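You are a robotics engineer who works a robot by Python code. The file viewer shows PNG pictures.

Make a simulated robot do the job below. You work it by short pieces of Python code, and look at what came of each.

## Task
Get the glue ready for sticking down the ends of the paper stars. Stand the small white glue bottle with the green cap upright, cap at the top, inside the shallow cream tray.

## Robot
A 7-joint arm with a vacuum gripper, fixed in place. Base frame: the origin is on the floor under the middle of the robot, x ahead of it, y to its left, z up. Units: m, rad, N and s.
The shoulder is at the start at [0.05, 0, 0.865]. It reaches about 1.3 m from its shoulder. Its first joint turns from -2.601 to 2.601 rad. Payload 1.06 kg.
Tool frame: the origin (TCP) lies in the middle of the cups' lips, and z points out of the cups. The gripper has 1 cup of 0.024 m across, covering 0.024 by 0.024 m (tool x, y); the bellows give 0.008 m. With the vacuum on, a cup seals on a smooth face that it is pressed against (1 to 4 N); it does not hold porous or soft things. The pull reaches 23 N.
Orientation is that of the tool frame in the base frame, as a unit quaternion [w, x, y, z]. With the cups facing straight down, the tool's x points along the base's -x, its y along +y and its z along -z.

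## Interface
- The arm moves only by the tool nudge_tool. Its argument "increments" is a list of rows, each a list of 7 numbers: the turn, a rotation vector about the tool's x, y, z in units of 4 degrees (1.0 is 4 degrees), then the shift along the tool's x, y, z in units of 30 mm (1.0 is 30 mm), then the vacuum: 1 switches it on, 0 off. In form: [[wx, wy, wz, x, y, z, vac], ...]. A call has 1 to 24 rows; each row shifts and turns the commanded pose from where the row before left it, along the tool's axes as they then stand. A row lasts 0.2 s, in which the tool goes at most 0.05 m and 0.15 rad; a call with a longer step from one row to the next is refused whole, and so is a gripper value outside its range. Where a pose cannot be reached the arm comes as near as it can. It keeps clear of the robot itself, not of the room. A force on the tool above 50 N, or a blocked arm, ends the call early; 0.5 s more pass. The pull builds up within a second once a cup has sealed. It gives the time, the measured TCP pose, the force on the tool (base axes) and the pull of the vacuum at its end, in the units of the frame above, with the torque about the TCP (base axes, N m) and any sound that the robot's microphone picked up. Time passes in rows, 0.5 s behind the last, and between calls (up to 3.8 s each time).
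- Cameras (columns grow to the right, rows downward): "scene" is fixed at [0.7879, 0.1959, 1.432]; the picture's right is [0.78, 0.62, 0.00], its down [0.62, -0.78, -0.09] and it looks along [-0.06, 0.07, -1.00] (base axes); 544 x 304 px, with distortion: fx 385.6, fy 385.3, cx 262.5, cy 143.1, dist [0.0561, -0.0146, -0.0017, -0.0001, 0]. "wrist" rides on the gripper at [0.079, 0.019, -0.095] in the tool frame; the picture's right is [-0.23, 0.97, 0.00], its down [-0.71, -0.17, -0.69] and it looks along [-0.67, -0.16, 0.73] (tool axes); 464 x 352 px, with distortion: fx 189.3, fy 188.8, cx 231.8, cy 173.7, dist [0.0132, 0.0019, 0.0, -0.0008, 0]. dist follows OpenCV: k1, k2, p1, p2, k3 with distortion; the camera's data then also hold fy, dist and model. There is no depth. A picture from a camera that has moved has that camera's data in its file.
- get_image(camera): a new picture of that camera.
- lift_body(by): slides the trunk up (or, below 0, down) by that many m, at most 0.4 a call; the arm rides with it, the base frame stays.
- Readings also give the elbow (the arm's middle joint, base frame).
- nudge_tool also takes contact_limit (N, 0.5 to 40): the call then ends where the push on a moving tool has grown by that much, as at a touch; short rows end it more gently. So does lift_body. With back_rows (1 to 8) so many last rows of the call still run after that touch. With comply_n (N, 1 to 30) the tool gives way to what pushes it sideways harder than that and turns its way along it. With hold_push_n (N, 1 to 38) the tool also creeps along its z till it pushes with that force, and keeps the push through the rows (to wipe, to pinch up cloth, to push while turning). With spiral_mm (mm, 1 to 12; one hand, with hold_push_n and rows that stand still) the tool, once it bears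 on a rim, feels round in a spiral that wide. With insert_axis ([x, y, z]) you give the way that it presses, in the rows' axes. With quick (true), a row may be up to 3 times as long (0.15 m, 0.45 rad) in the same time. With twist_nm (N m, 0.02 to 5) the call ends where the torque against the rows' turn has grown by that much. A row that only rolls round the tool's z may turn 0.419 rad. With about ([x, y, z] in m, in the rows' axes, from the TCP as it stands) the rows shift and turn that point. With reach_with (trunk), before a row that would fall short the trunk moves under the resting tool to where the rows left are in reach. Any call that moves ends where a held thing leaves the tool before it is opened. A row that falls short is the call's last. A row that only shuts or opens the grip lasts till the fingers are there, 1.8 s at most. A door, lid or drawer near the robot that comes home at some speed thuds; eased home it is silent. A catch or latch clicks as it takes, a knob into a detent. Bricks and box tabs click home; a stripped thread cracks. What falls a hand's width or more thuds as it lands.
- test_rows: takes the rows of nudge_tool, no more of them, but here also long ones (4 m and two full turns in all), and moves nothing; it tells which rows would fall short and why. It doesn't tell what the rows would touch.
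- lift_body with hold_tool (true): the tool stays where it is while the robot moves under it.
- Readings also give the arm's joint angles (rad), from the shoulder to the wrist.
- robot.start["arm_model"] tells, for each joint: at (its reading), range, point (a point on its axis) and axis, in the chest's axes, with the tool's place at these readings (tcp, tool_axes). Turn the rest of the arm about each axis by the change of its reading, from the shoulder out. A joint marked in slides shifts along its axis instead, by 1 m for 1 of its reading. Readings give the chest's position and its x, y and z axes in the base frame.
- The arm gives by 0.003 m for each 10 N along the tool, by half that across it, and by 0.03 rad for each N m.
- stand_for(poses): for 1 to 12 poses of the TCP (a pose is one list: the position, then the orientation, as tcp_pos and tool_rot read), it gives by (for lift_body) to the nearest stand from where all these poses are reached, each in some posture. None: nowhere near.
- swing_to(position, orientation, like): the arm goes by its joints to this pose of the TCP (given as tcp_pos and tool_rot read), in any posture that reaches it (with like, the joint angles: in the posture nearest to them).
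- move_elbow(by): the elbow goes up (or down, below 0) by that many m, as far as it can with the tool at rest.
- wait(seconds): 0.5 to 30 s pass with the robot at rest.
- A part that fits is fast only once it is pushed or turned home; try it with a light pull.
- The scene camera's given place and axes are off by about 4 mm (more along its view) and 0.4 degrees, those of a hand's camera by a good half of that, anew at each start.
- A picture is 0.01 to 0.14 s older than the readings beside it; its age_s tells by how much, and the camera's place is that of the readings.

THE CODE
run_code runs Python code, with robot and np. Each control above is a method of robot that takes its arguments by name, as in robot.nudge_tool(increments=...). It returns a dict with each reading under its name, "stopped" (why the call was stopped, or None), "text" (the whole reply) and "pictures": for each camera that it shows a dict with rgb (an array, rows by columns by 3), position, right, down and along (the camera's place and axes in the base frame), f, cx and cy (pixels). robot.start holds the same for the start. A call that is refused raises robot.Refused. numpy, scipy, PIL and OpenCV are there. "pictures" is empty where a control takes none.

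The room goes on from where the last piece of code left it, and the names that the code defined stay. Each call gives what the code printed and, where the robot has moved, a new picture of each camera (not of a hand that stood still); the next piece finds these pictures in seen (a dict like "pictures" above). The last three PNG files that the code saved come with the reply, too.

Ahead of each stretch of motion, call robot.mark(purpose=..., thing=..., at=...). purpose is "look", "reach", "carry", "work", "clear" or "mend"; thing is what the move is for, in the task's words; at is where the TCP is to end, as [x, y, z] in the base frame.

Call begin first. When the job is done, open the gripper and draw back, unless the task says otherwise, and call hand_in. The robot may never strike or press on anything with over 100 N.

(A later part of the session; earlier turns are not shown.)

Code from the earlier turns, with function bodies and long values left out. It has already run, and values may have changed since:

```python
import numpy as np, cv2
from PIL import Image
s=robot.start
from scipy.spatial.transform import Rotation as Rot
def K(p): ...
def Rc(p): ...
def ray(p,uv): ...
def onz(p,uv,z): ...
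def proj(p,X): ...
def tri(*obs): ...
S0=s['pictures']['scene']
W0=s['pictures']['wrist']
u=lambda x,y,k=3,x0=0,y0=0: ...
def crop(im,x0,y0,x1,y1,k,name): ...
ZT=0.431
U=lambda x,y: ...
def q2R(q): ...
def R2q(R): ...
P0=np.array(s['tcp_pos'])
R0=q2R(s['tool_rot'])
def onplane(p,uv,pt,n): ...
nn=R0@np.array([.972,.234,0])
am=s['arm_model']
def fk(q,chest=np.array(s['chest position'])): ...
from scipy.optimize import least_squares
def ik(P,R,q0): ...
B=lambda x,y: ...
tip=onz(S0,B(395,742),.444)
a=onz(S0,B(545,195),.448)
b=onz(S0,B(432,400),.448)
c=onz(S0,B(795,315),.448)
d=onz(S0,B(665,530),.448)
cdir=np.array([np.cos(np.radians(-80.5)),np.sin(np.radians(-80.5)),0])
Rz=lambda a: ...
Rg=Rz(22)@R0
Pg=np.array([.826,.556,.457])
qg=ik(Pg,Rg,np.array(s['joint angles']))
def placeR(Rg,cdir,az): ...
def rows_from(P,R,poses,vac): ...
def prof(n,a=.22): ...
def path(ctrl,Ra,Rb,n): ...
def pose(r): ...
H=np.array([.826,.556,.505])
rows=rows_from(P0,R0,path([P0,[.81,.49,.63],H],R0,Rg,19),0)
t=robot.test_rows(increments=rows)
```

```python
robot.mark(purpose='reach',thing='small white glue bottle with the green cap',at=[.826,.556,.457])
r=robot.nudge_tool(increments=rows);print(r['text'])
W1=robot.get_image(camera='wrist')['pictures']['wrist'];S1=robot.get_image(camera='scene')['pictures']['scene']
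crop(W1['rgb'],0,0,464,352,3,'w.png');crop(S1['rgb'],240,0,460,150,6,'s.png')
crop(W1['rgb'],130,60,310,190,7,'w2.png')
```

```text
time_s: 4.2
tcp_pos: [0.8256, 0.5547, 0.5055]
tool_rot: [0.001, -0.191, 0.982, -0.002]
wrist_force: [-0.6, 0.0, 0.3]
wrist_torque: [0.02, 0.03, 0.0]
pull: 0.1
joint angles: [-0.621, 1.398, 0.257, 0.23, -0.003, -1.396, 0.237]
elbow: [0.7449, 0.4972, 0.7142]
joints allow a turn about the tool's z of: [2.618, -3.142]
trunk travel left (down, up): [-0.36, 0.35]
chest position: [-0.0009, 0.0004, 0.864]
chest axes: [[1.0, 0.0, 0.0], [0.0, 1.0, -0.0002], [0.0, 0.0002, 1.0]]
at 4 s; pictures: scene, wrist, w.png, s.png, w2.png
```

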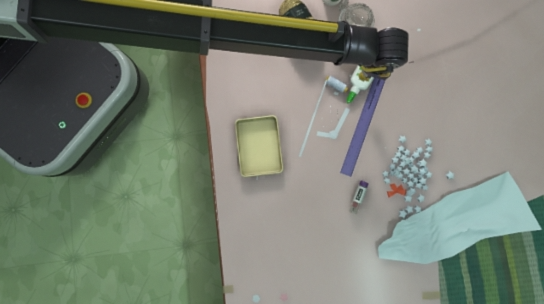

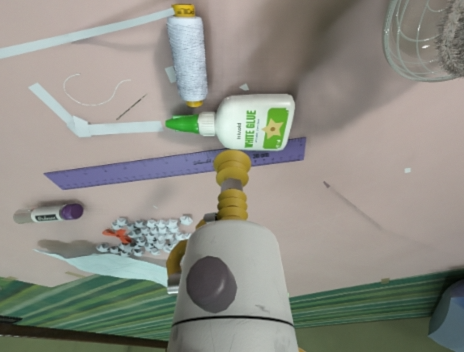

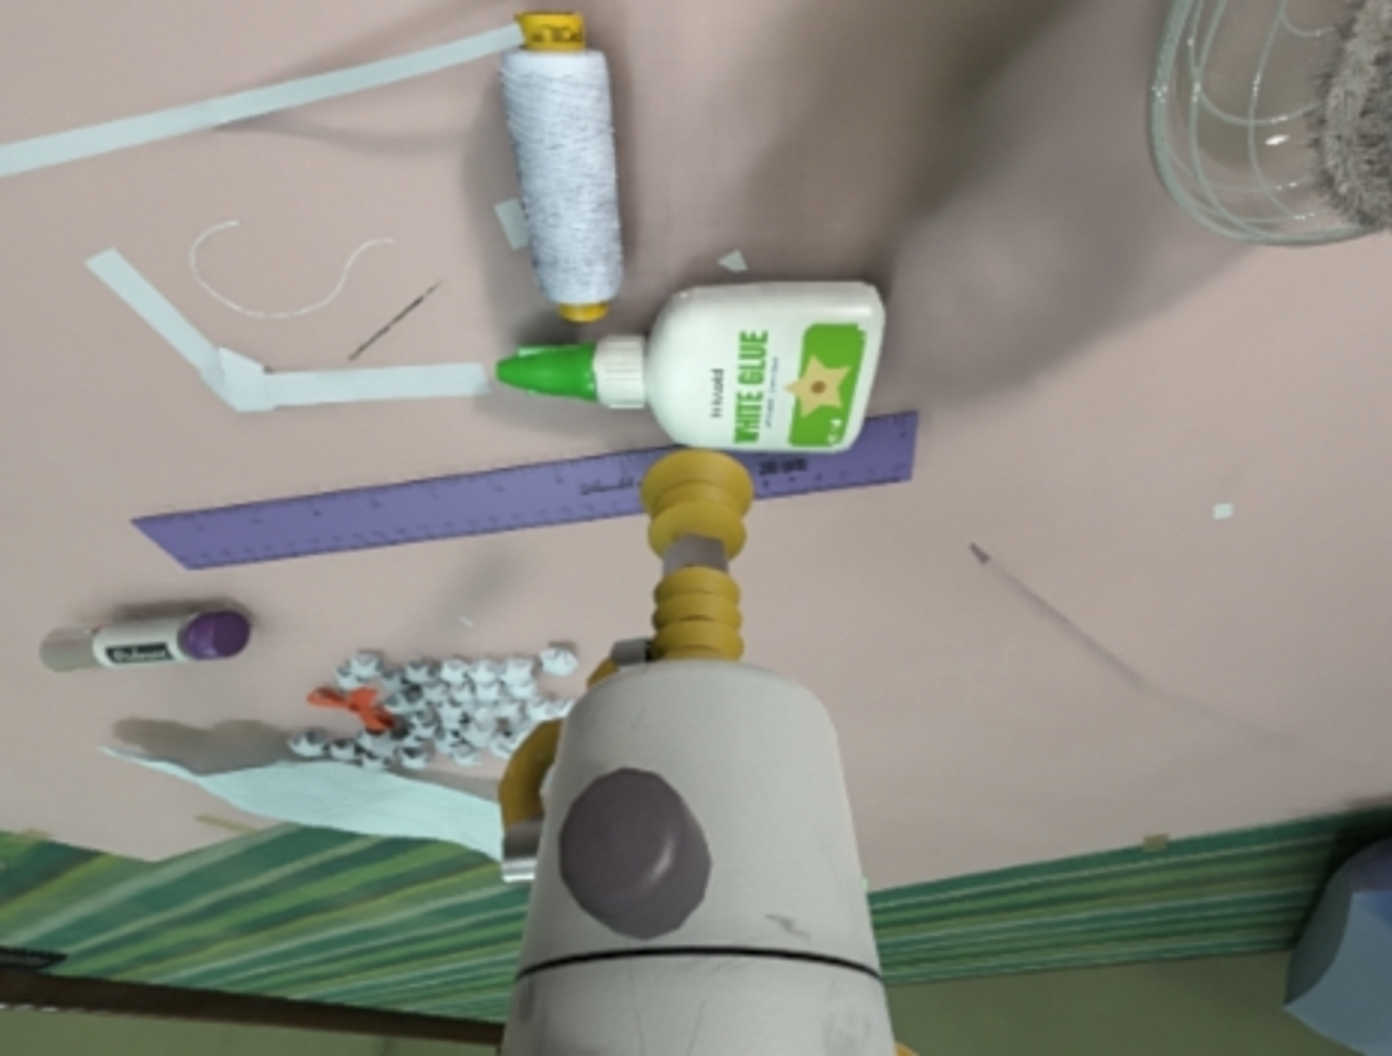

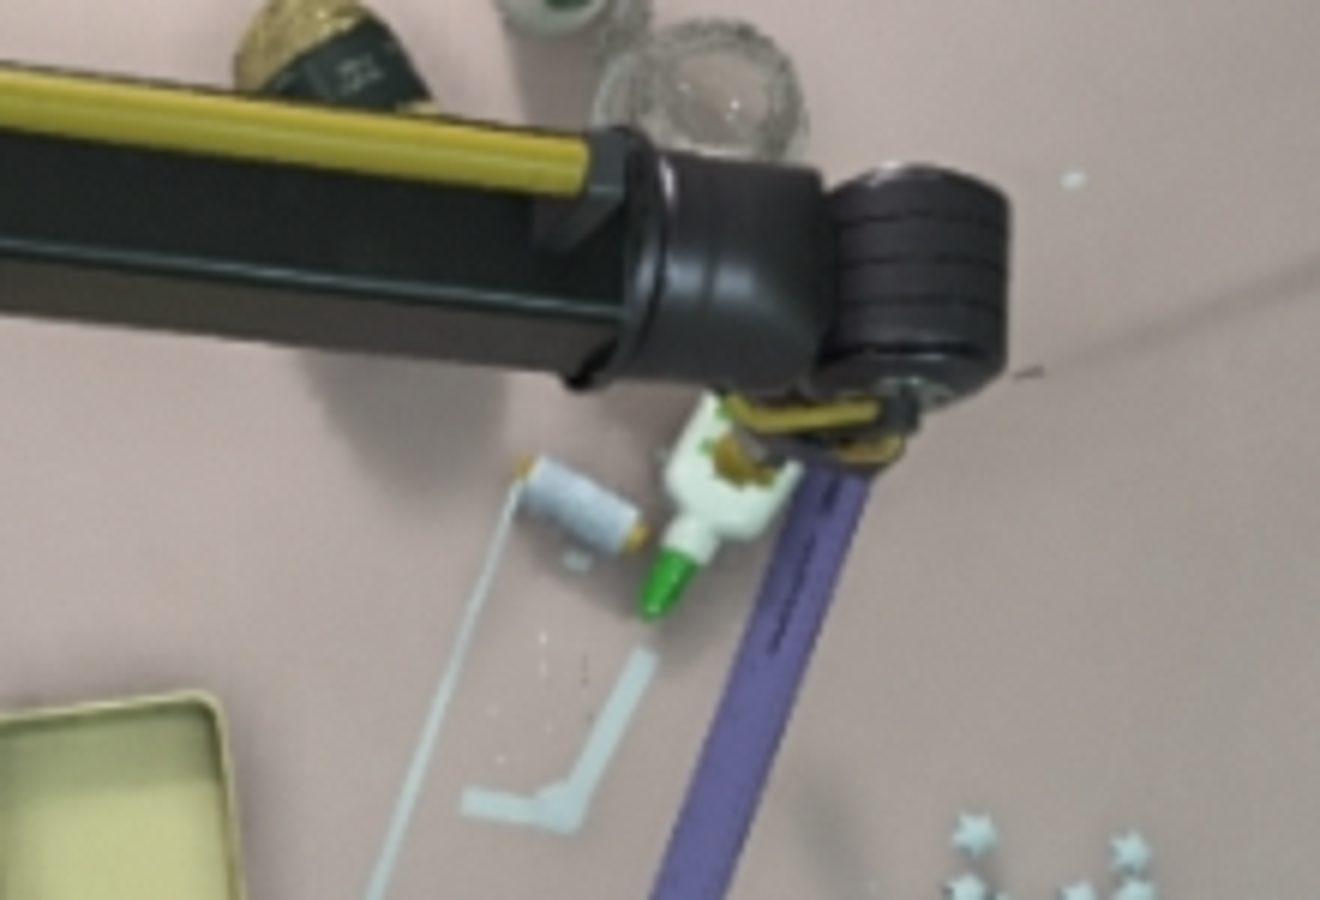

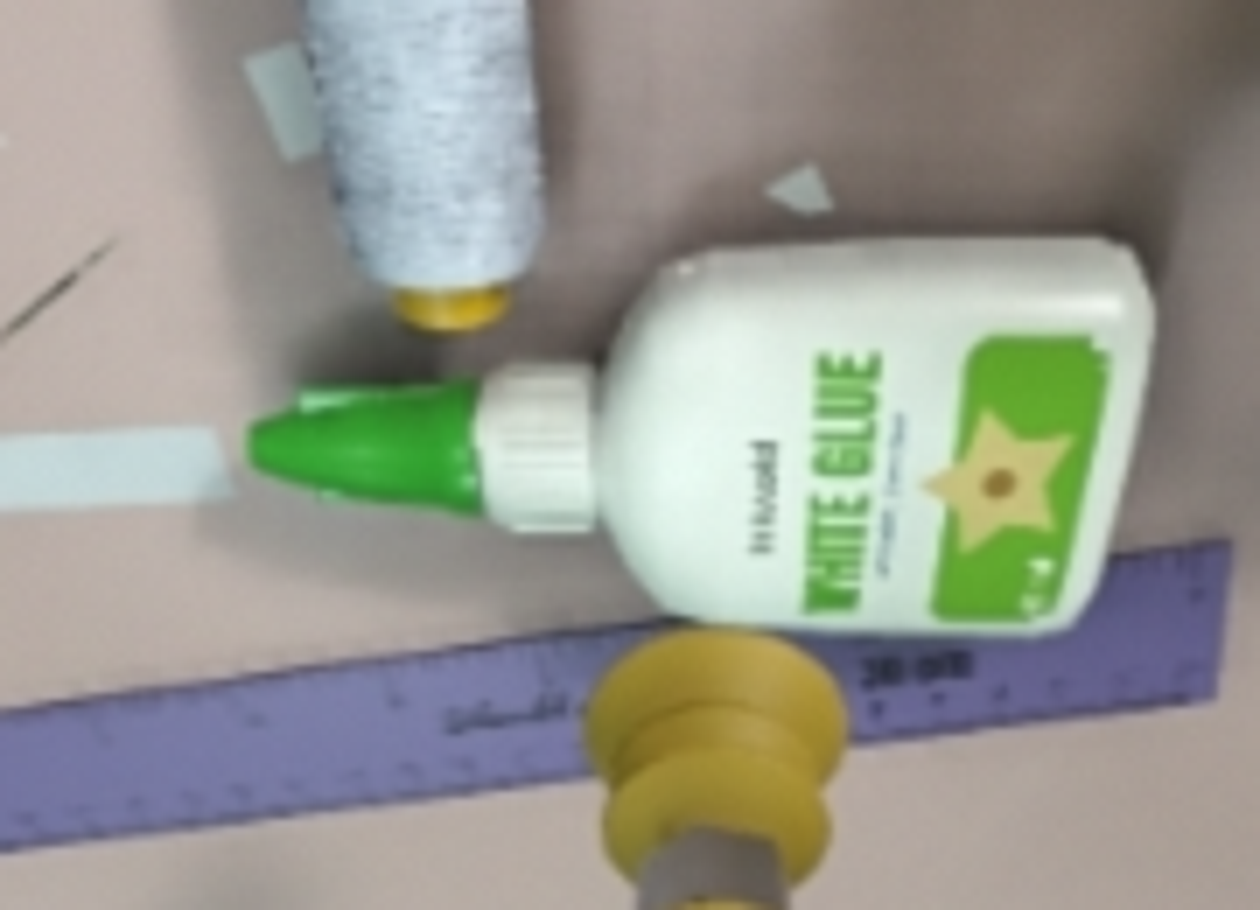

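```python
r=robot.get_image(camera='wrist');W1=r['pictures']['wrist']
V=lambda x,y:u(x,y,7,130,60)
print(W1['position'],W1['along'])
for n,a,b in [('star',B(645,285),V(998,483)),('brand',B(577,425),V(764,497)),('tip',B(395,745),V(248,447)),('title',B(602,383),V(842,490)),('rul1',B(828,192),V(1233,538)),('rul2',B(980,247),V(1218,698)),('rul3',U(722,855),u(131,520)),('rul4',U(788,880),u(189,570))]:
    print(n,tri((S0,a),(W1,b)))
# rectified top view
def rect(p,c,ex,ey,w,h,sc):
    xs,ys=np.meshgrid((np.arange(w)-w/2)/sc,(np.arange(h)-h/2)/sc)
    X=c+xs[...,None]*ex+ys[...,None]*ey
    m=proj(p,X.reshape(-1,3)).reshape(h,w,2).astype(np.float32)
    im=cv2.remap(np.ascontiguousarray(p['rgb']),m[...,0],m[...,1],cv2.INTER_CUBIC)
    for k in range(-20,21):
        col=(255,0,0) if k==0 else (60,60,255)
        cv2.line(im,(int(w/2+k*.01*sc),0),(int(w/2+k*.01*sc),h),col,1);cv2.line(im,(0,int(h/2+k*.01*sc)),(w,int(h/2+k*.01*sc)),col,1)
    return im
side=np.cross([0,0,1.],cdir)
Image.fromarray(rect(W1,np.array([.826,.556,.456]),-cdir,side,1200,700,8000)).save('a.png')
Image.fromarray(rect(W1,np.array([.826,.556,.4435]),-cdir,side,1200,700,8000)).save('b.png')
```

```text
[0.7451 0.5421 0.5995] [ 0.6797  0.0989 -0.7267]
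star (array([0.8206, 0.5842, 0.4563]), [np.float64(0.003349719098448218), np.float64(0.003349719098448381)])
brand (array([0.8279, 0.5572, 0.4525]), [np.float64(0.00363015925927114), np.float64(0.003630159259271033)])
tip (array([0.8391, 0.4915, 0.4383]), [np.float64(0.002260931416237786), np.float64(0.002260931416237595)])
title (array([0.8265, 0.5668, 0.4513]), [np.float64(0.003566692416550311), np.float64(0.0035666924165504623)])
rul1 (array([0.8362, 0.6268, 0.4358]), [np.float64(0.0027889393775205828), np.float64(0.0027889393775204644)])
rul2 (array([0.8647, 0.6365, 0.4354]), [np.float64(0.003135258955237425), np.float64(0.0031352589552374154)])
rul3 (array([0.935 , 0.3371, 0.4291]), [np.float64(0.0025992828321657123), np.float64(0.0025992828321655726)])
rul4 (array([0.9636, 0.3464, 0.4297]), [np.float64(0.0027943959787401686), np.float64(0.002794395978740421)])
at 4 s; pictures: a.png, b.png
```

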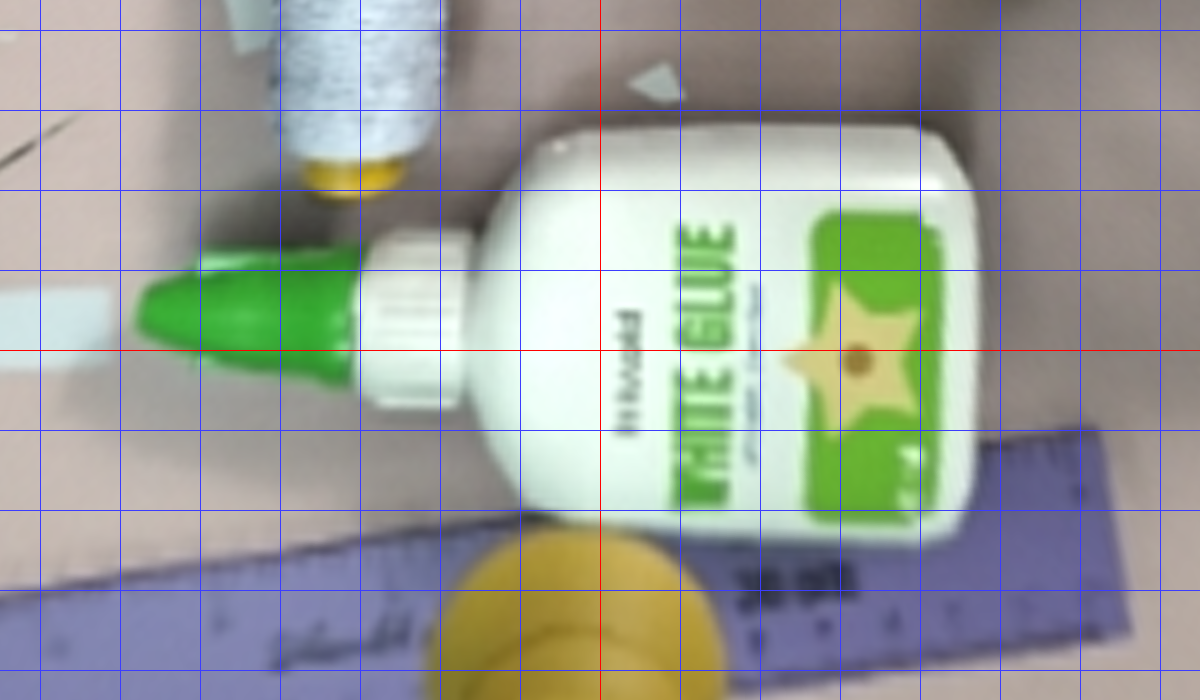

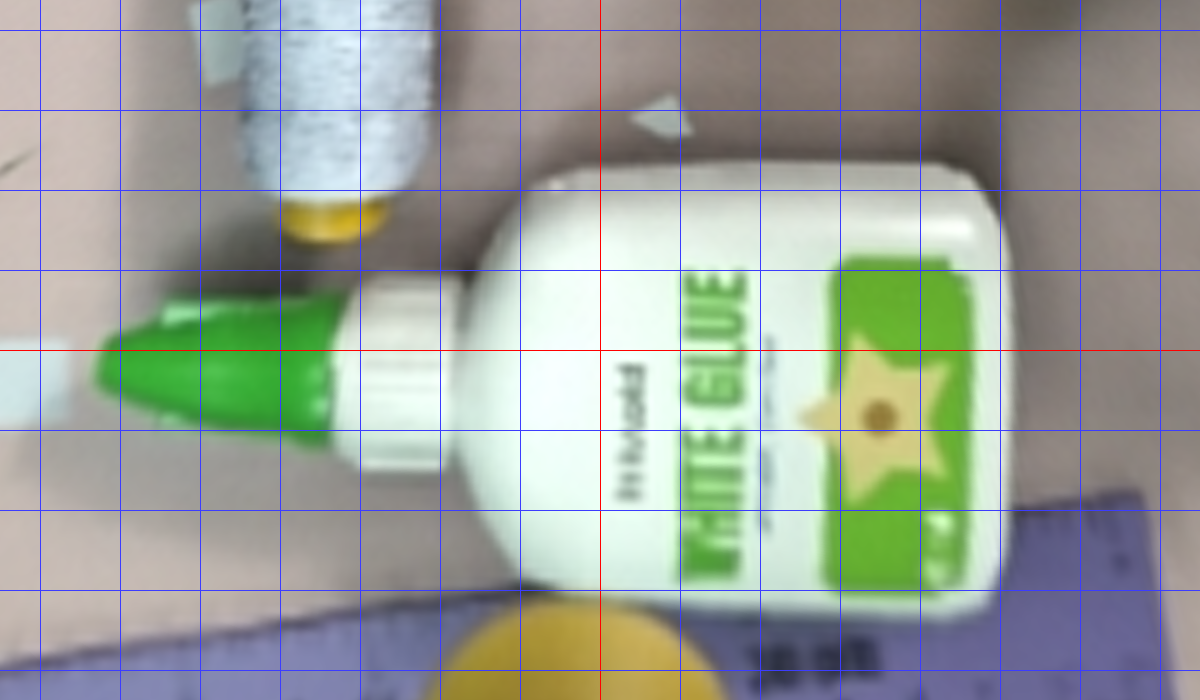

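```python
def adj(p,x):
    R=Rc(p);q=dict(p);q['position']=np.array(p['position'])+R@x[:3];R2=R@Rot.from_rotvec(x[3:]).as_matrix()
    q['right'],q['down'],q['along']=R2.T;return q
P1=np.array([0.8256, 0.5547, 0.5055])
tab=[[('s',S0,u(*a)),('w',W0,u(*b))] for a,b in [((684,867),(838,524)),((851,892),(934,609)),((768,895),(877,580)),((1292,886),(1143,733)),((771,540),(1331,285))]]
tab+=[[('s',S0,a),('w',W1,b)] for a,b in [(u(1257,90),u(1222,511)),(u(1234,186),u(980,553)),(B(383,815),V(224,462)),(U(582,620),u(99,256)),(B(425,357),V(803,192)),(u(1292,886),u(225,824))]]
free={'star':(B(645,285),V(998,483)),'brand':(B(577,425),V(764,497)),'tip':(B(395,745),V(248,447)),'title':(B(602,383),V(842,490)),'rul1':(B(828,192),V(1233,538)),'rul2':(B(980,247),V(1218,698)),'rul3':(U(722,855),u(131,520)),'rul4':(U(788,880),u(189,570))}
fr=[[('s',S0,a),('w',W1,b)] for a,b in free.values()]
allp=tab+fr
X0=np.array([tri(*[(p,uv) for _,p,uv in o])[0] for o in allp])
def res(x):
    xs,xw,zt=x[:6],x[6:12],x[12];X=x[13:].reshape(-1,3);out=[]
    for i,o in enumerate(allp):
        for k,p,uv in o: out+=list((proj(adj(p,xs if k=='s' else xw),X[i])[0]-uv)/(.4 if k=='s' else .6))
        if i<len(tab): out.append((X[i,2]-zt)/.0005)
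    out+=list((proj(adj(W1,xw),P1)[0]-V(715,728))/[.3,1.]);out+=list((proj(adj(S0,xs),P0)[0]-u(811,749,7,0,160))/.5)
    out+=list(xs/[.004,.004,.006,.007,.007,.007])+list(xw/[.002,.002,.003,.004,.004,.004])
    return np.array(out)
so=least_squares(res,np.r_[np.zeros(12),.431,X0.ravel()],loss='soft_l1',x_scale=.003)
xs,xw,ZT=so.x[:6],so.x[6:12],so.x[12];print(xs,xw,ZT,np.abs(so.fun).max())
X=so.x[13:].reshape(-1,3)
for n,x in zip(free,X[len(tab):]):print(n,x)
W1a=adj(W1,xw);S0a=adj(S0,xs)
for z in (.453,.456,.459):
    zm=(z+ZT)/2
    st=onz(W1a,V(998,483),z);br=onz(W1a,V(764,499),z);tp=onz(W1a,V(248,447),zm);nk=onz(W1a,V(560,452),zm)
    ang=lambda v:np.degrees(np.arctan2(v[1],v[0]))
    print(z,st,br,tp,nk,ang(br-st),ang(tp-nk),ang(tp-st), ang(onz(W1a,V(928,600),z-.002)-onz(W1a,V(966,360),z-.002)))
Tc=[onz(S0a,u(*q,12,220,105),ZT+.025) for q in [(180,175),(680,115),(765,812),(250,868)]];print(Tc,np.mean(Tc,0))
```

```text
[ 0.0008  0.0009 -0.008   0.0039  0.0039  0.001 ] [ 0.001   0.001  -0.0016 -0.0021 -0.0008  0.002 ] 0.4315854932449089 1.3563946622795697
star [0.8231 0.5895 0.4554]
brand [0.8296 0.5612 0.4548]
tip [0.8392 0.4948 0.4433]
title [0.8284 0.5711 0.4527]
rul1 [0.8403 0.6348 0.4308]
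rul2 [0.869  0.6441 0.4319]
rul3 [0.9357 0.3404 0.4325]
rul4 [0.9645 0.3496 0.4329]
0.453 [0.8244 0.5903 0.453 ] [0.831  0.5616 0.453 ] [0.8396 0.4944 0.4423] [0.8342 0.5351 0.4423] -77.17934967596901 -82.49151490259179 -81.04262850394682 7.180856083430929
0.456 [0.8228 0.5894 0.456 ] [0.8292 0.5613 0.456 ] [0.8387 0.4948 0.4438] [0.8334 0.5351 0.4438] -77.17934967596904 -82.49151490259185 -80.48638477547493 7.180856083430732
0.459 [0.8212 0.5884 0.459 ] [0.8275 0.5609 0.459 ] [0.8378 0.4953 0.4453] [0.8325 0.5352 0.4453] -77.17934967596882 -82.4915149025919 -79.91512297301236 7.180856083430742
[array([0.6375, 0.2764, 0.4566]), array([0.7134, 0.3536, 0.4566]), array([0.8203, 0.2474, 0.4566]), array([0.7423, 0.1702, 0.4566])] [0.7284 0.2619 0.4566]
at 4 s; pictures: none, as the robot has not moved
```

```python
Xu=np.array([.826,.556,.456])-cdir*(675-600)/8000+side*(368-350)/8000
G=onz(W1a,proj(W1,Xu)[0],.4555);print(G)
cdir=np.array([np.cos(np.radians(-81.7)),np.sin(np.radians(-81.7)),0])
ps=path([H,[G[0],G[1],.485],[G[0],G[1],.462]],Rg,Rg,7)+[(np.array([G[0],G[1],z]),Rg) for z in np.arange(.460,.4459,-.002)]
robot.mark(purpose='reach',thing='small white glue bottle with the green cap',at=[float(x) for x in G])
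rows=rows_from(H,Rg,ps,0)
for x in rows[6:]:x[6]=1
r=robot.nudge_tool(increments=rows,contact_limit=2.5);print(r['text'])
W2=robot.get_image(camera='wrist')['pictures']['wrist']
crop(W2['rgb'],100,80,330,260,5,'w.png')
```

```text
[0.8279 0.567  0.4555]
time_s: 7.9
tcp_pos: [0.828, 0.5662, 0.4541]
tool_rot: [0.001, -0.191, 0.982, -0.001]
wrist_force: [0.1, 0.4, 0.8]
wrist_torque: [0.0, 0.02, -0.01]
pull: 23.3
joint angles: [-0.63, 1.349, 0.265, 0.241, -0.003, -1.347, 0.248]
elbow: [0.7471, 0.5101, 0.6674]
joints allow a turn about the tool's z of: [2.618, -3.142]
trunk travel left (down, up): [-0.36, 0.35]
chest position: [-0.0009, 0.0003, 0.864]
chest axes: [[1.0, 0.0, 0.0], [0.0, 1.0, -0.0001], [0.0, 0.0001, 1.0]]
stopped in row 13: the force on the tool changed by as much as was asked; the commanded pose now lies on the row's line, as far along as the tool got
at 8 s; pictures: scene, wrist, w.png
```

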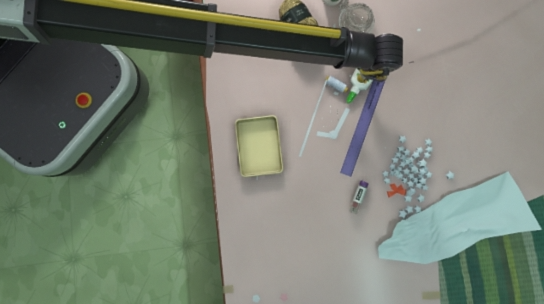

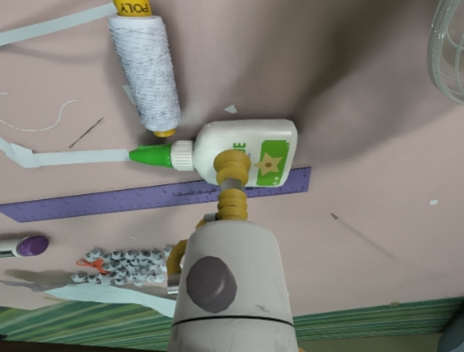

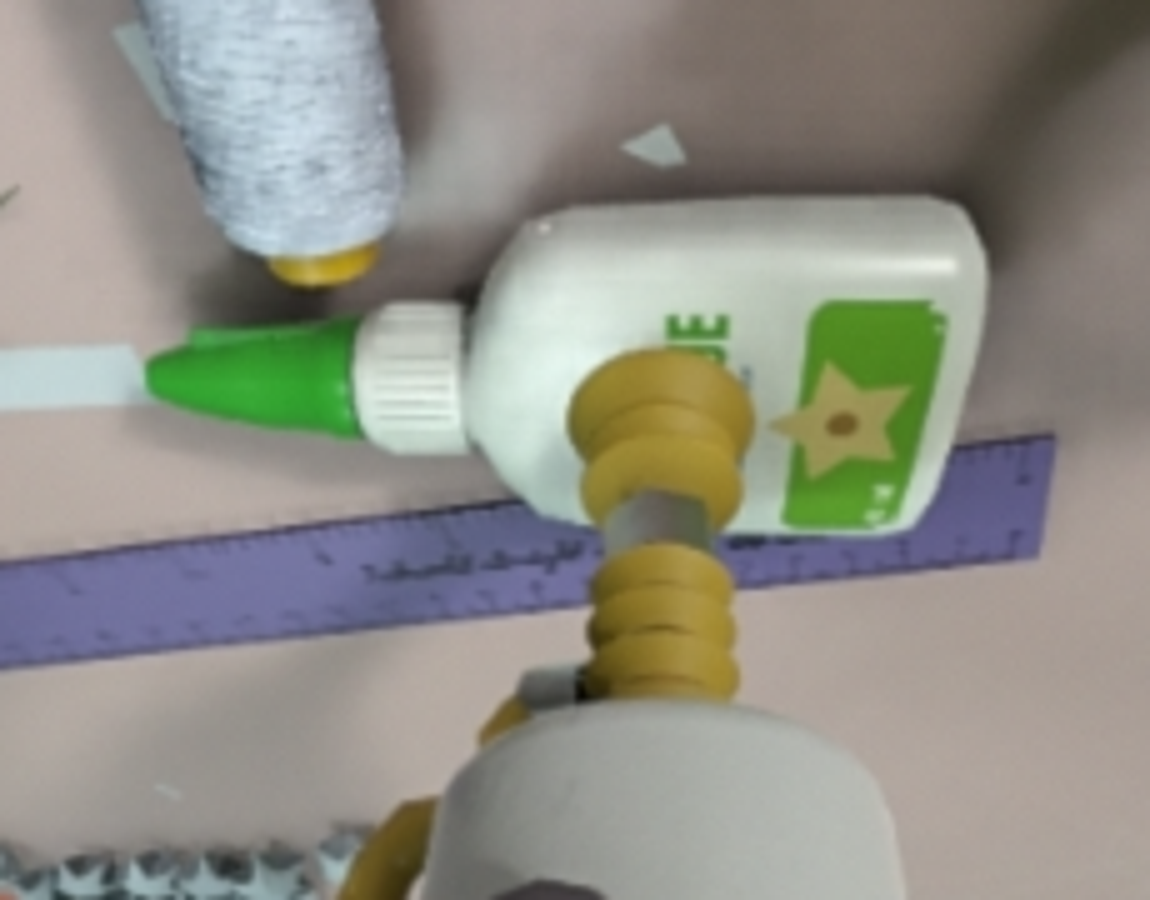

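```python
P2,R2=pose(r);q2=np.array(r['joint angles']);W2a=adj(W2,xw)
V2=lambda x,y:u(x,y,5,100,80)
for n,a,b in [('star',V(998,483),V2(842,425)),('tip',V(248,447),V2(146,377)),('bit',V(768,190),V2(622,147)),('rul',V(1233,538),V2(1056,434)),('rul2',V(1218,698),V2(1039,556)),('neck',V(560,448),V2(430,378))]:
    print(n,tri((W1a,a),(W2a,b)))
TC=np.mean(Tc,0);az=45.
zt=np.array([np.cos(np.radians(az)),np.sin(np.radians(az)),0])
Rp=placeR(Rg,cdir,az)
Pp=TC-.020*zt;Pp[2]=ZT+.040
Ph=Pp+[0,0,.055]
L=np.array([.822,.545,.55])
qL=ik(L,Rg,q2);qh=ik(Ph,Rp,np.array([-.2,1.02,.09,.06,-.92,.8,-1.04]));qp=ik(Pp,Rp,qh);print(qL,qh,qp)
cl=Rg.T@cdir
for t in np.linspace(0,1,11):
    p,R,_=fk(qL*(1-t)+qh*t);print(p,R[:,2],'tip',(p+R@(cl*.073+[0,0,.012]))[2].round(3),'base',(p+R@(-cl*.04+[0,0,.012]))[2].round(3),'cam',(p+R@[.09,.02,-.1])[2].round(3))
print(robot.stand_for(poses=[[float(x) for x in list(p)+R2q(Rp)] for p in (Ph,Pp,Pp-.08*zt+[0,0,.05])])['text'])
```

```text
star (array([0.8204, 0.5874, 0.4606]), [np.float64(0.0004495535049113204), np.float64(0.0004495535049113037)])
tip (array([0.8352, 0.4963, 0.4492]), [np.float64(0.0002857637164956039), np.float64(0.0002857637164956388)])
bit (array([0.7978, 0.5564, 0.4403]), [np.float64(0.00045223057578288965), np.float64(0.0004522305757828765)])
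rul (array([0.8385, 0.6323, 0.4344]), [np.float64(0.0005545991307765112), np.float64(0.0005545991307765326)])
rul2 (array([0.8672, 0.6419, 0.4347]), [np.float64(0.0006742195853096387), np.float64(0.0006742195853096423)])
neck (array([0.8278, 0.5349, 0.452 ]), [np.float64(0.0006946968957092846), np.float64(0.0006946968957094352)])
[-0.614   1.4434  0.2487  0.2247 -0.     -1.4434  0.2301] [-0.2072  1.0123  0.0935  0.0635 -0.8887  0.7811 -1.0913] [-0.2072  0.9423  0.1089  0.0789 -0.8375  0.8266 -1.1651]
[0.822 0.545 0.55 ] [ 0.  0. -1.] tip 0.538 base 0.538 cam 0.65
[0.85   0.4981 0.5185] [ 0.1956  0.0271 -0.9803] tip 0.509 base 0.506 cam 0.599
[0.8718 0.4519 0.4972] [ 0.3803  0.0517 -0.9234] tip 0.493 base 0.482 cam 0.556
[0.886  0.4083 0.485 ] [ 0.5443  0.0824 -0.8348] tip 0.491 base 0.466 cam 0.522
[0.8912 0.369  0.4805] [ 0.6801  0.1263 -0.7222] tip 0.499 base 0.457 cam 0.499
[0.8866 0.3354 0.482 ] [ 0.7818  0.188  -0.5945] tip 0.514 base 0.454 cam 0.487
[0.8718 0.3078 0.4877] [ 0.8457  0.2688 -0.4609] tip 0.532 base 0.455 cam 0.483
[0.8468 0.2862 0.496 ] [ 0.8698  0.3671 -0.3296] tip 0.552 base 0.459 cam 0.487
[0.8117 0.2699 0.5056] [ 0.8537  0.478  -0.2069] tip 0.57 base 0.466 cam 0.497
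[0.7672 0.2576 0.5159] [ 0.7985  0.5942 -0.0967] tip 0.586 base 0.476 cam 0.512
[0.7142 0.2478 0.5266] [ 0.7071  0.7071 -0.    ] tip 0.6 base 0.487 cam 0.528
by: 0.0
at 8 s; pictures: scene, wrist
```

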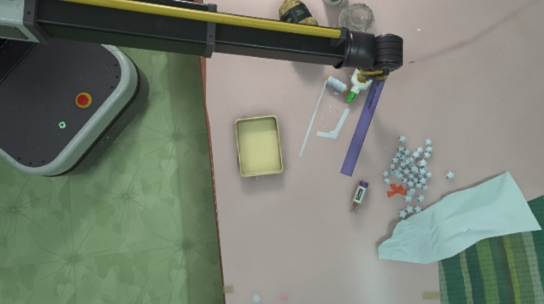

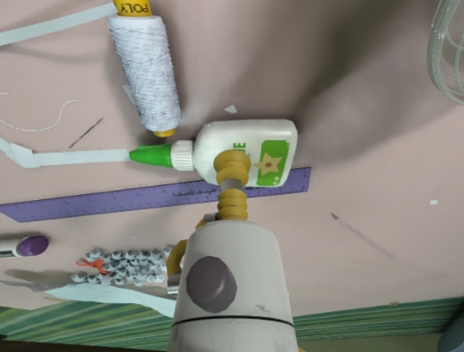

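```python
def wristpath(Ps,qa,qb,ts):
    out=[];qs=[];q=qa.copy()
    for P,t in zip(Ps,ts):
        w=qa[4:]*(1-t)+qb[4:]*t
        mk=lambda x:np.r_[x[0],x[1],x[2]+.013,x[2]-.013,w]
        x=least_squares(lambda x:fk(mk(x))[0]-P,[q[0],q[1],q[2]]).x;q=mk(x)
        out.append((P,Rot.from_matrix(fk(q)[1]).as_matrix()));qs.append(q)
    return out,np.array(qs)
Gc=np.array([G[0],G[1],P2[2]])
L=np.array([G[0],G[1]-.003,.505])
Ph=Pp+[0,0,.05]
qL=ik(L,Rg,q2);qh=ik(Ph,Rp,qh)
n=24
Ps=[p for p,_ in path([L,[.825,.53,.60],[.73,.28,.61],Ph],Rg,Rg,n)]
ps,qs=wristpath(Ps,qL,qh,prof(n,.18));ps[-1]=(Ph,Rp)
lift=rows_from(Gc,Rg,path([Gc,Gc+[0,0,.03],L],Rg,Rg,4),1)
carry=rows_from(L,Rg,ps,1)
for (p,R),q,x in zip(ps,qs,carry):print(p,q,(np.linalg.norm(x[:3])*np.radians(4)).round(3),(p+R@[.09,.02,-.1])[2].round(3))
tr=rows_from(Gc,Rg,ps,1)
print(robot.test_rows(increments=tr))
```

```text
[0.8278 0.563  0.5076] [-0.6274  1.4015  0.2584  0.2324 -0.0077 -1.3806  0.231 ] 0.026 0.606
[0.8273 0.5594 0.515 ] [-0.629   1.406   0.251   0.225  -0.0296 -1.3264  0.1977] 0.074 0.607
[0.8257 0.5524 0.5256] [-0.6302  1.4108  0.2394  0.2134 -0.0629 -1.2441  0.1472] 0.111 0.608
[0.8227 0.5413 0.5372] [-0.6296  1.4132  0.2249  0.1989 -0.1032 -1.1444  0.086 ] 0.132 0.607
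[0.8184 0.5271 0.548 ] [-0.6265  1.4119  0.2094  0.1834 -0.1455 -1.0398  0.0218] 0.136 0.605
[0.8133 0.5112 0.557 ] [-0.621   1.4064  0.1941  0.1681 -0.1879 -0.935  -0.0425] 0.134 0.601
[0.8077 0.4946 0.5643] [-0.6135  1.3969  0.1795  0.1535 -0.2303 -0.8303 -0.1068] 0.132 0.597
[0.8019 0.4775 0.5702] [-0.6039  1.3839  0.1657  0.1397 -0.2726 -0.7255 -0.1711] 0.131 0.592
[0.7958 0.4602 0.5747] [-0.5918  1.3677  0.1529  0.1269 -0.315  -0.6208 -0.2354] 0.129 0.587
[0.7895 0.4426 0.5782] [-0.5773  1.3488  0.1409  0.1149 -0.3573 -0.516  -0.2997] 0.127 0.582
[0.7831 0.4249 0.5806] [-0.56    1.3275  0.13    0.104  -0.3997 -0.4113 -0.364 ] 0.126 0.577
[0.7766 0.4071 0.582 ] [-0.5399  1.3042  0.1201  0.0941 -0.442  -0.3066 -0.4283] 0.124 0.574
[0.77   0.3893 0.5824] [-0.517   1.2791  0.1112  0.0852 -0.4844 -0.2018 -0.4926] 0.122 0.57
[0.7634 0.3716 0.5819] [-0.4912  1.2525  0.1034  0.0774 -0.5267 -0.0971 -0.5569] 0.12 0.567
[0.7567 0.3539 0.5803] [-0.4626  1.2249  0.0968  0.0708 -0.5691  0.0077 -0.6212] 0.118 0.565
[0.75   0.3363 0.5777] [-0.4313  1.1963  0.0912  0.0652 -0.6114  0.1124 -0.6855] 0.116 0.562
[0.7433 0.319  0.5737] [-0.3975  1.1669  0.0869  0.0609 -0.6538  0.2171 -0.7498] 0.114 0.559
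[0.7367 0.3021 0.5682] [-0.3616  1.1368  0.0839  0.0579 -0.6962  0.3219 -0.8141] 0.111 0.556
[0.7303 0.2858 0.5609] [-0.3243  1.1061  0.0824  0.0564 -0.7385  0.4266 -0.8784] 0.108 0.551
[0.7243 0.2712 0.5517] [-0.2869  1.0753  0.0827  0.0567 -0.7808  0.5313 -0.9427] 0.106 0.545
[0.7195 0.2597 0.5412] [-0.2532  1.0469  0.085   0.059  -0.8211  0.6308 -1.0038] 0.101 0.538
[0.7164 0.2523 0.5312] [-0.2275  1.0244  0.0885  0.0625 -0.8542  0.7128 -1.0541] 0.083 0.531
[0.7147 0.2488 0.5241] [-0.2122  1.0103  0.0916  0.0656 -0.876   0.7667 -1.0872] 0.055 0.525
[0.7142 0.2478 0.5216] [-0.2072  1.0056  0.0929  0.0669 -0.8835  0.7853 -1.0986] 0.019 0.523
{'stopped': None, 'text': 'every row is in reach', 'every row is in reach': '', 'pictures': {}}
at 8 s; pictures: scene, wrist
```

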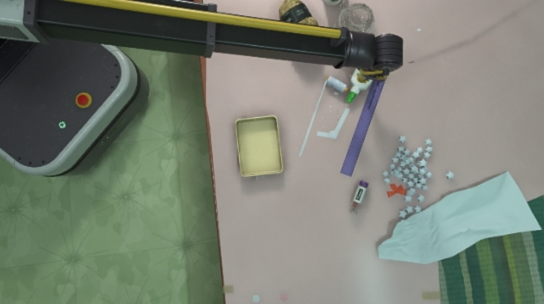

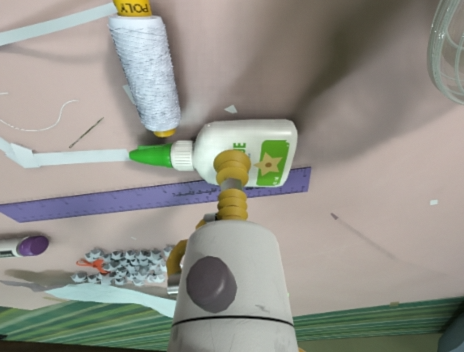

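```python
robot.mark(purpose='carry',thing='small white glue bottle with the green cap',at=[float(x) for x in Pp])
r=robot.nudge_tool(increments=lift);print(r['text'])
if r['stopped'] is None and r['pull']>18:
    r=robot.nudge_tool(increments=carry);print(r['text'])
W3=robot.get_image(camera='wrist')['pictures']['wrist'];S3=robot.get_image(camera='scene')['pictures']['scene']
crop(W3['rgb'],0,0,464,352,3,'w.png');crop(S3['rgb'],130,70,330,220,6,'s.png')
crop(W3['rgb'],100,80,330,260,5,'w2.png')
```

```text
time_s: 9.0
tcp_pos: [0.826, 0.5632, 0.5049]
tool_rot: [0.001, -0.191, 0.982, -0.002]
wrist_force: [0.0, 0.1, -0.5]
wrist_torque: [-0.04, 0.0, 0.0]
pull: 22.8
joint angles: [-0.627, 1.4, 0.26, 0.234, -0.003, -1.398, 0.244]
elbow: [0.7474, 0.5037, 0.7157]
joints allow a turn about the tool's z of: [2.618, -3.142]
trunk travel left (down, up): [-0.36, 0.35]
chest position: [-0.0009, 0.0003, 0.864]
chest axes: [[1.0, 0.0, 0.0], [0.0, 1.0, -0.0001], [0.0, 0.0001, 1.0]]
time_s: 14.2
tcp_pos: [0.7155, 0.2469, 0.5213]
tool_rot: [-0.616, 0.681, -0.193, 0.346]
wrist_force: [-0.1, 0.8, 0.3]
wrist_torque: [0.02, -0.02, 0.0]
pull: 23.4
joint angles: [-0.206, 1.005, 0.091, 0.068, -0.885, 0.785, -1.094]
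elbow: [0.4964, 0.0903, 0.5777]
joints allow a turn about the tool's z of: [4.014, -1.92]
trunk travel left (down, up): [-0.36, 0.35]
chest position: [-0.0009, 0.0002, 0.864]
chest axes: [[1.0, 0.0, 0.0], [0.0, 1.0, 0.0], [0.0, 0.0, 1.0]]
at 14 s; pictures: scene, wrist, w.png, s.png, w2.png
```

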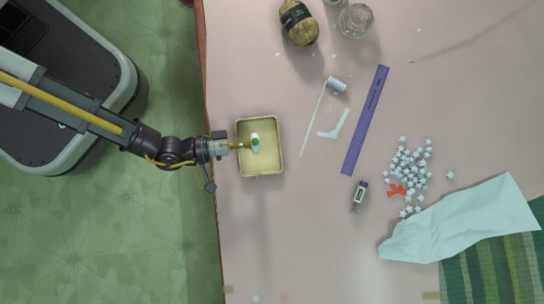

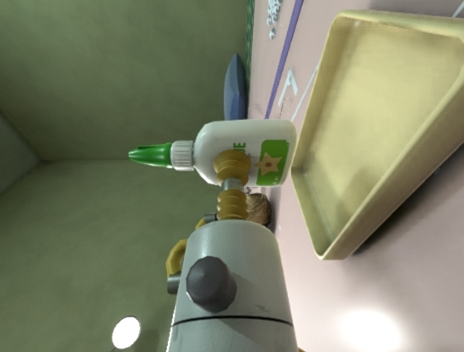

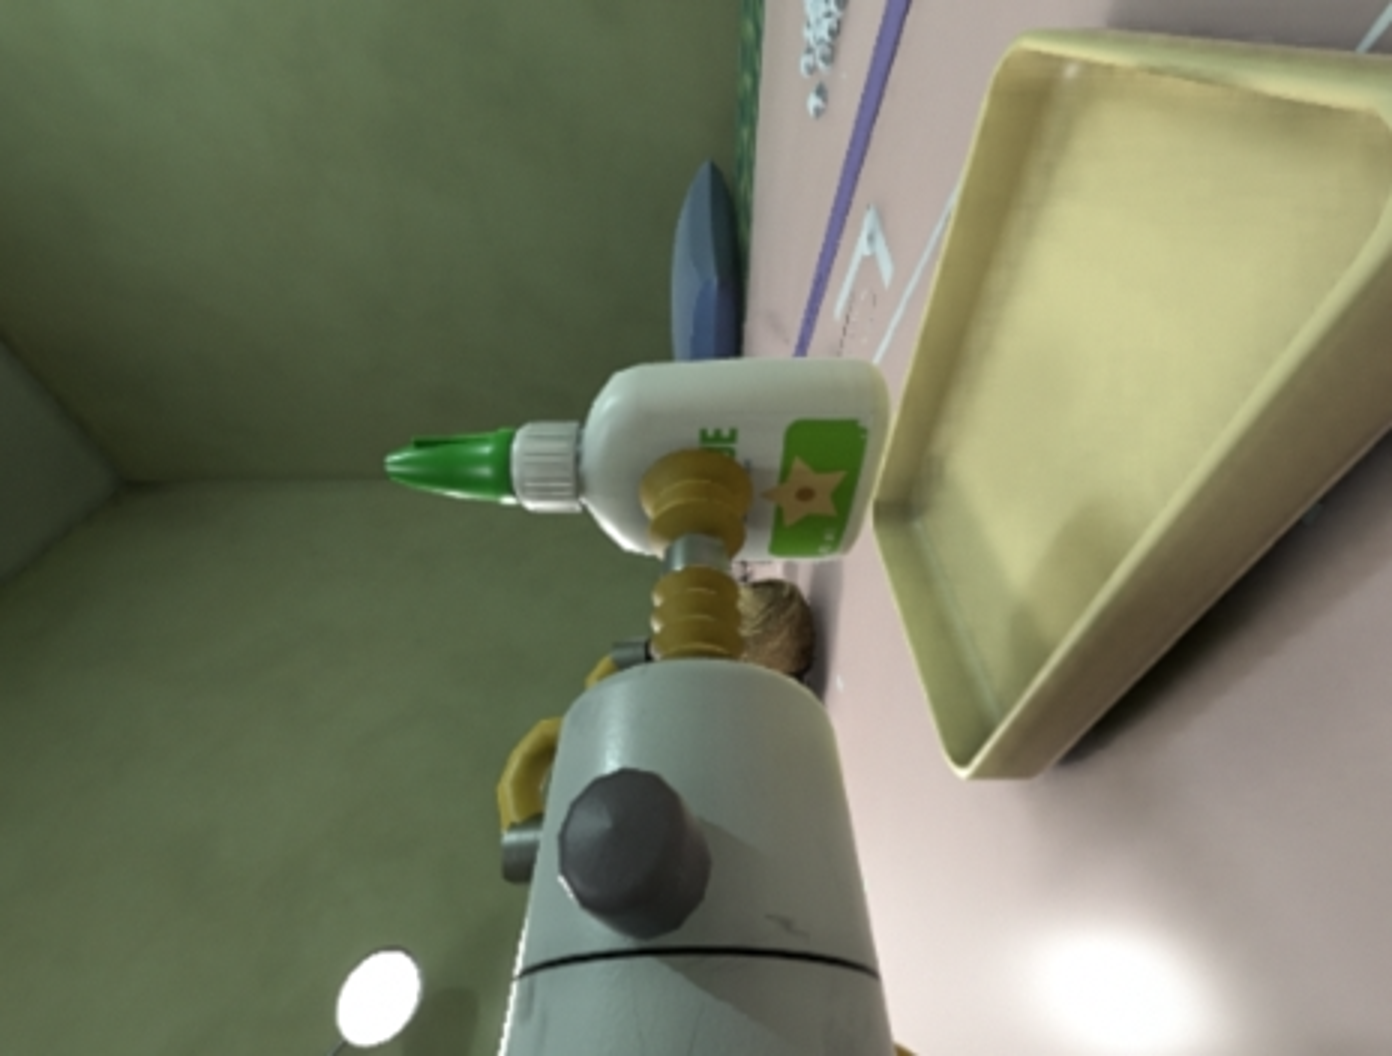

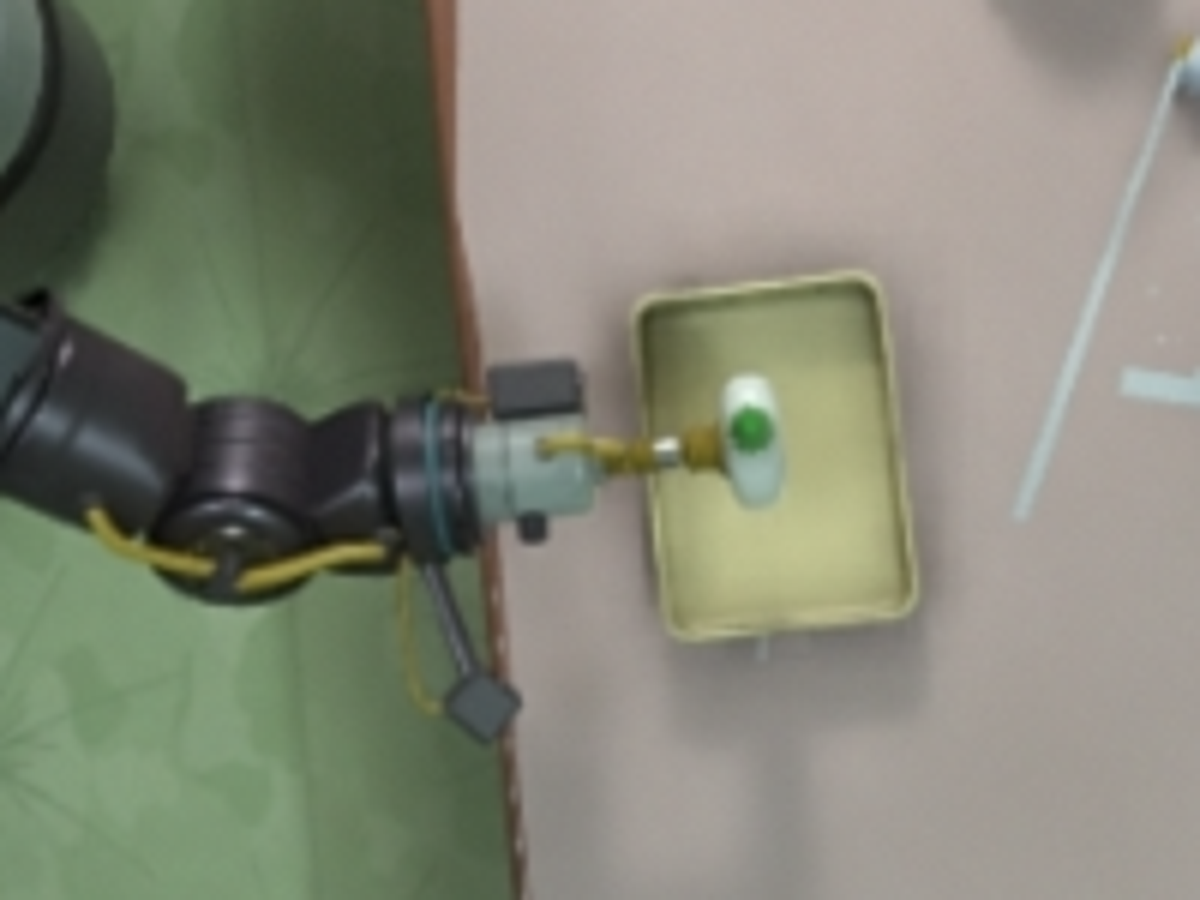

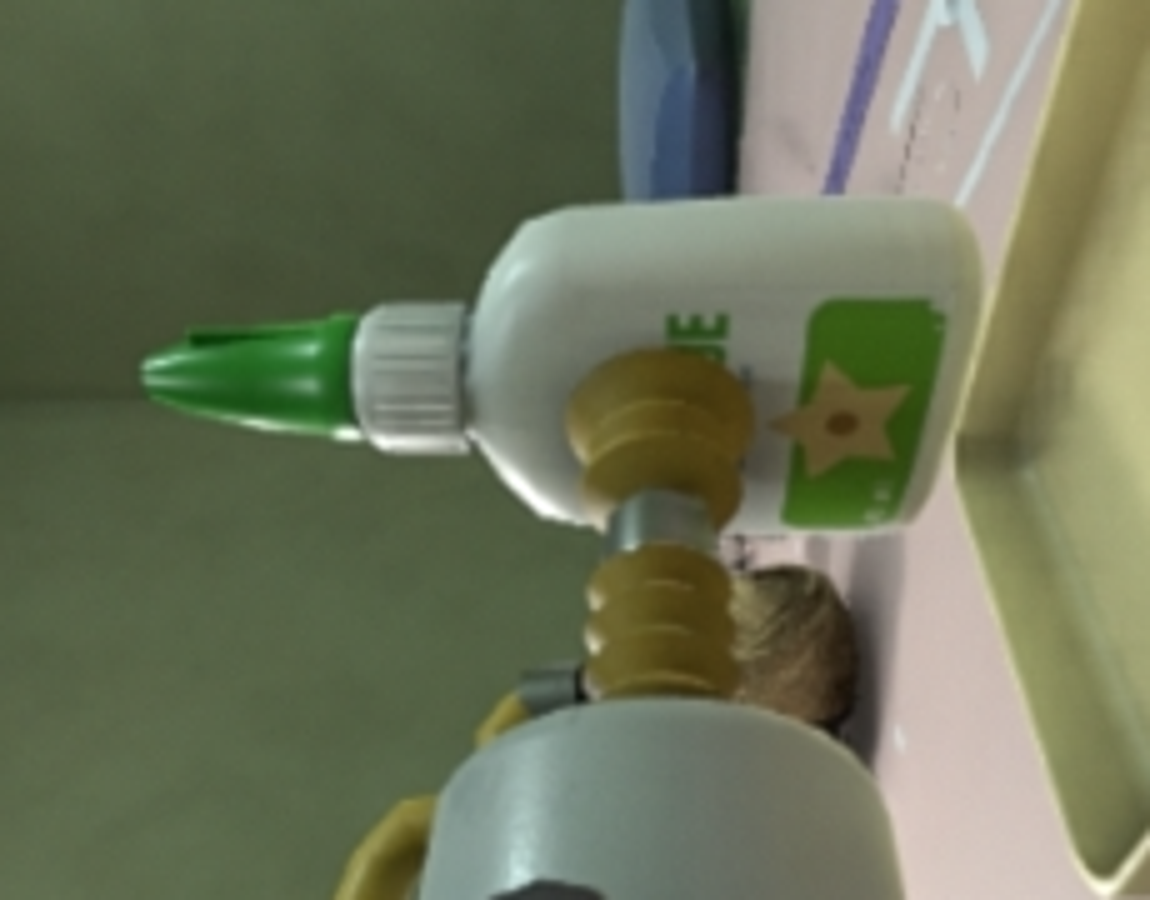

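```python
W3a=adj(W3,xw);S3a=adj(S3,xs);P3,R3=pose(r);print(R3[:,2],R3@cl)
T=lambda x,y:u(x,y,12,220,105);Z=lambda x,y:u(x,y,6,130,70)
for a,b in [(T(198,190),u(962,773)),(T(665,135),u(875,508)),(T(745,800),u(1015,45))]:
    X,e=tri((S0a,a),(W3a,b));print('rim',X,e[0],(X-P3)@zt)
tp=tri((S3a,Z(750,425)),(W3a,V2(143,373)));print('tip',tp,(tp[0]-P3)@zt)
for n,q in [('tip',(143,373)),('cap',(340,376)),('neck',(440,378)),('sh',(620,366)),('low',(880,366)),('base',(978,330))]:
    print(n,onplane(W3a,V2(*q),P3+zt*.012,W3a['along']*[1,1,0])-P3)
for n,q,z in [('body front',(597,470),.521),('ring front',(470,470),.521),('ring a',(440,395),.521),('ring b',(450,562),.521),('edge',(472,470),ZT),('rim out',(645,460),.457),('rim in',(657,460),.457)]:
    X=onz(S3a,Z(*q),z)-P3;print(n,X@zt,X@np.cross([0,0,1],zt))
```

```text
[ 0.7089  0.7053 -0.0018] [ 0.0038 -0.0012  1.    ]
rim [0.6406 0.2769 0.4474] 0.0006597383028708412 -0.031769799913562644
rim [0.7146 0.3495 0.447 ] 0.0017436261847709731 0.07187513974182104
rim [0.8158 0.2471 0.4465] 0.00027284756004220315 0.07108813224413206
tip (array([0.7227, 0.2557, 0.5935]), [np.float64(0.0003366719066880438), np.float64(0.00033667190668804477)]) 0.01136534903895272
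tip [0.0069 0.0085 0.0721]
cap [0.0064 0.0086 0.0441]
neck [0.006  0.0086 0.0298]
sh [0.0076 0.0085 0.0039]
low [ 0.0075  0.0085 -0.0335]
base [ 0.0126  0.0084 -0.0476]
body front -0.051320067733835274 -0.0025260256072682104
ring front -0.10146380541160696 0.0031541779455292684
ring a -0.11032016274672353 0.03440918962777708
ring b -0.11295763963129649 -0.03240395143302699
edge -0.11200140903748956 0.012018655341590505
rim out -0.035228741099637494 0.0054496642909990295
rim in -0.030148762837005936 0.004873933191565399
at 14 s; pictures: none, as the robot has not moved
```

```python
robot.mark(purpose='carry',thing='small white glue bottle with the green cap',at=[float(Pp[0]),float(Pp[1]),.473])
at=lambda z:np.array([Pp[0],Pp[1],z])
ps=[(at(z),Rp) for z in list(np.linspace(Ph[2],.482,9)[1:])+[.479]+list(np.arange(.477,.4655,-.0014))]
r=robot.nudge_tool(increments=rows_from(Ph,Rp,ps,1),contact_limit=2.0);print(r['text'])
W4=robot.get_image(camera='wrist')['pictures']['wrist'];S4=robot.get_image(camera='scene')['pictures']['scene']
crop(W4['rgb'],0,0,464,352,3,'w.png');crop(S4['rgb'],130,70,330,220,6,'s.png')
crop(W4['rgb'],100,80,330,260,5,'w2.png')
```

```text
time_s: 17.4
tcp_pos: [0.7142, 0.2466, 0.4747]
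tool_rot: [-0.616, 0.681, -0.193, 0.346]
wrist_force: [0.3, 0.6, 0.3]
wrist_torque: [0.0, -0.01, 0.01]
pull: 22.9
joint angles: [-0.206, 0.946, 0.105, 0.082, -0.84, 0.822, -1.157]
elbow: [0.5003, 0.0937, 0.5274]
joints allow a turn about the tool's z of: [4.189, -1.745]
trunk travel left (down, up): [-0.36, 0.35]
chest position: [-0.0009, 0.0002, 0.864]
chest axes: [[1.0, 0.0, 0.0], [0.0, 1.0, 0.0], [0.0, 0.0, 1.0]]
stopped in row 14: the force on the tool changed by as much as was asked; the commanded pose now lies on the row's line, as far along as the tool got
at 17 s; pictures: scene, wrist, w.png, s.png, w2.png
```

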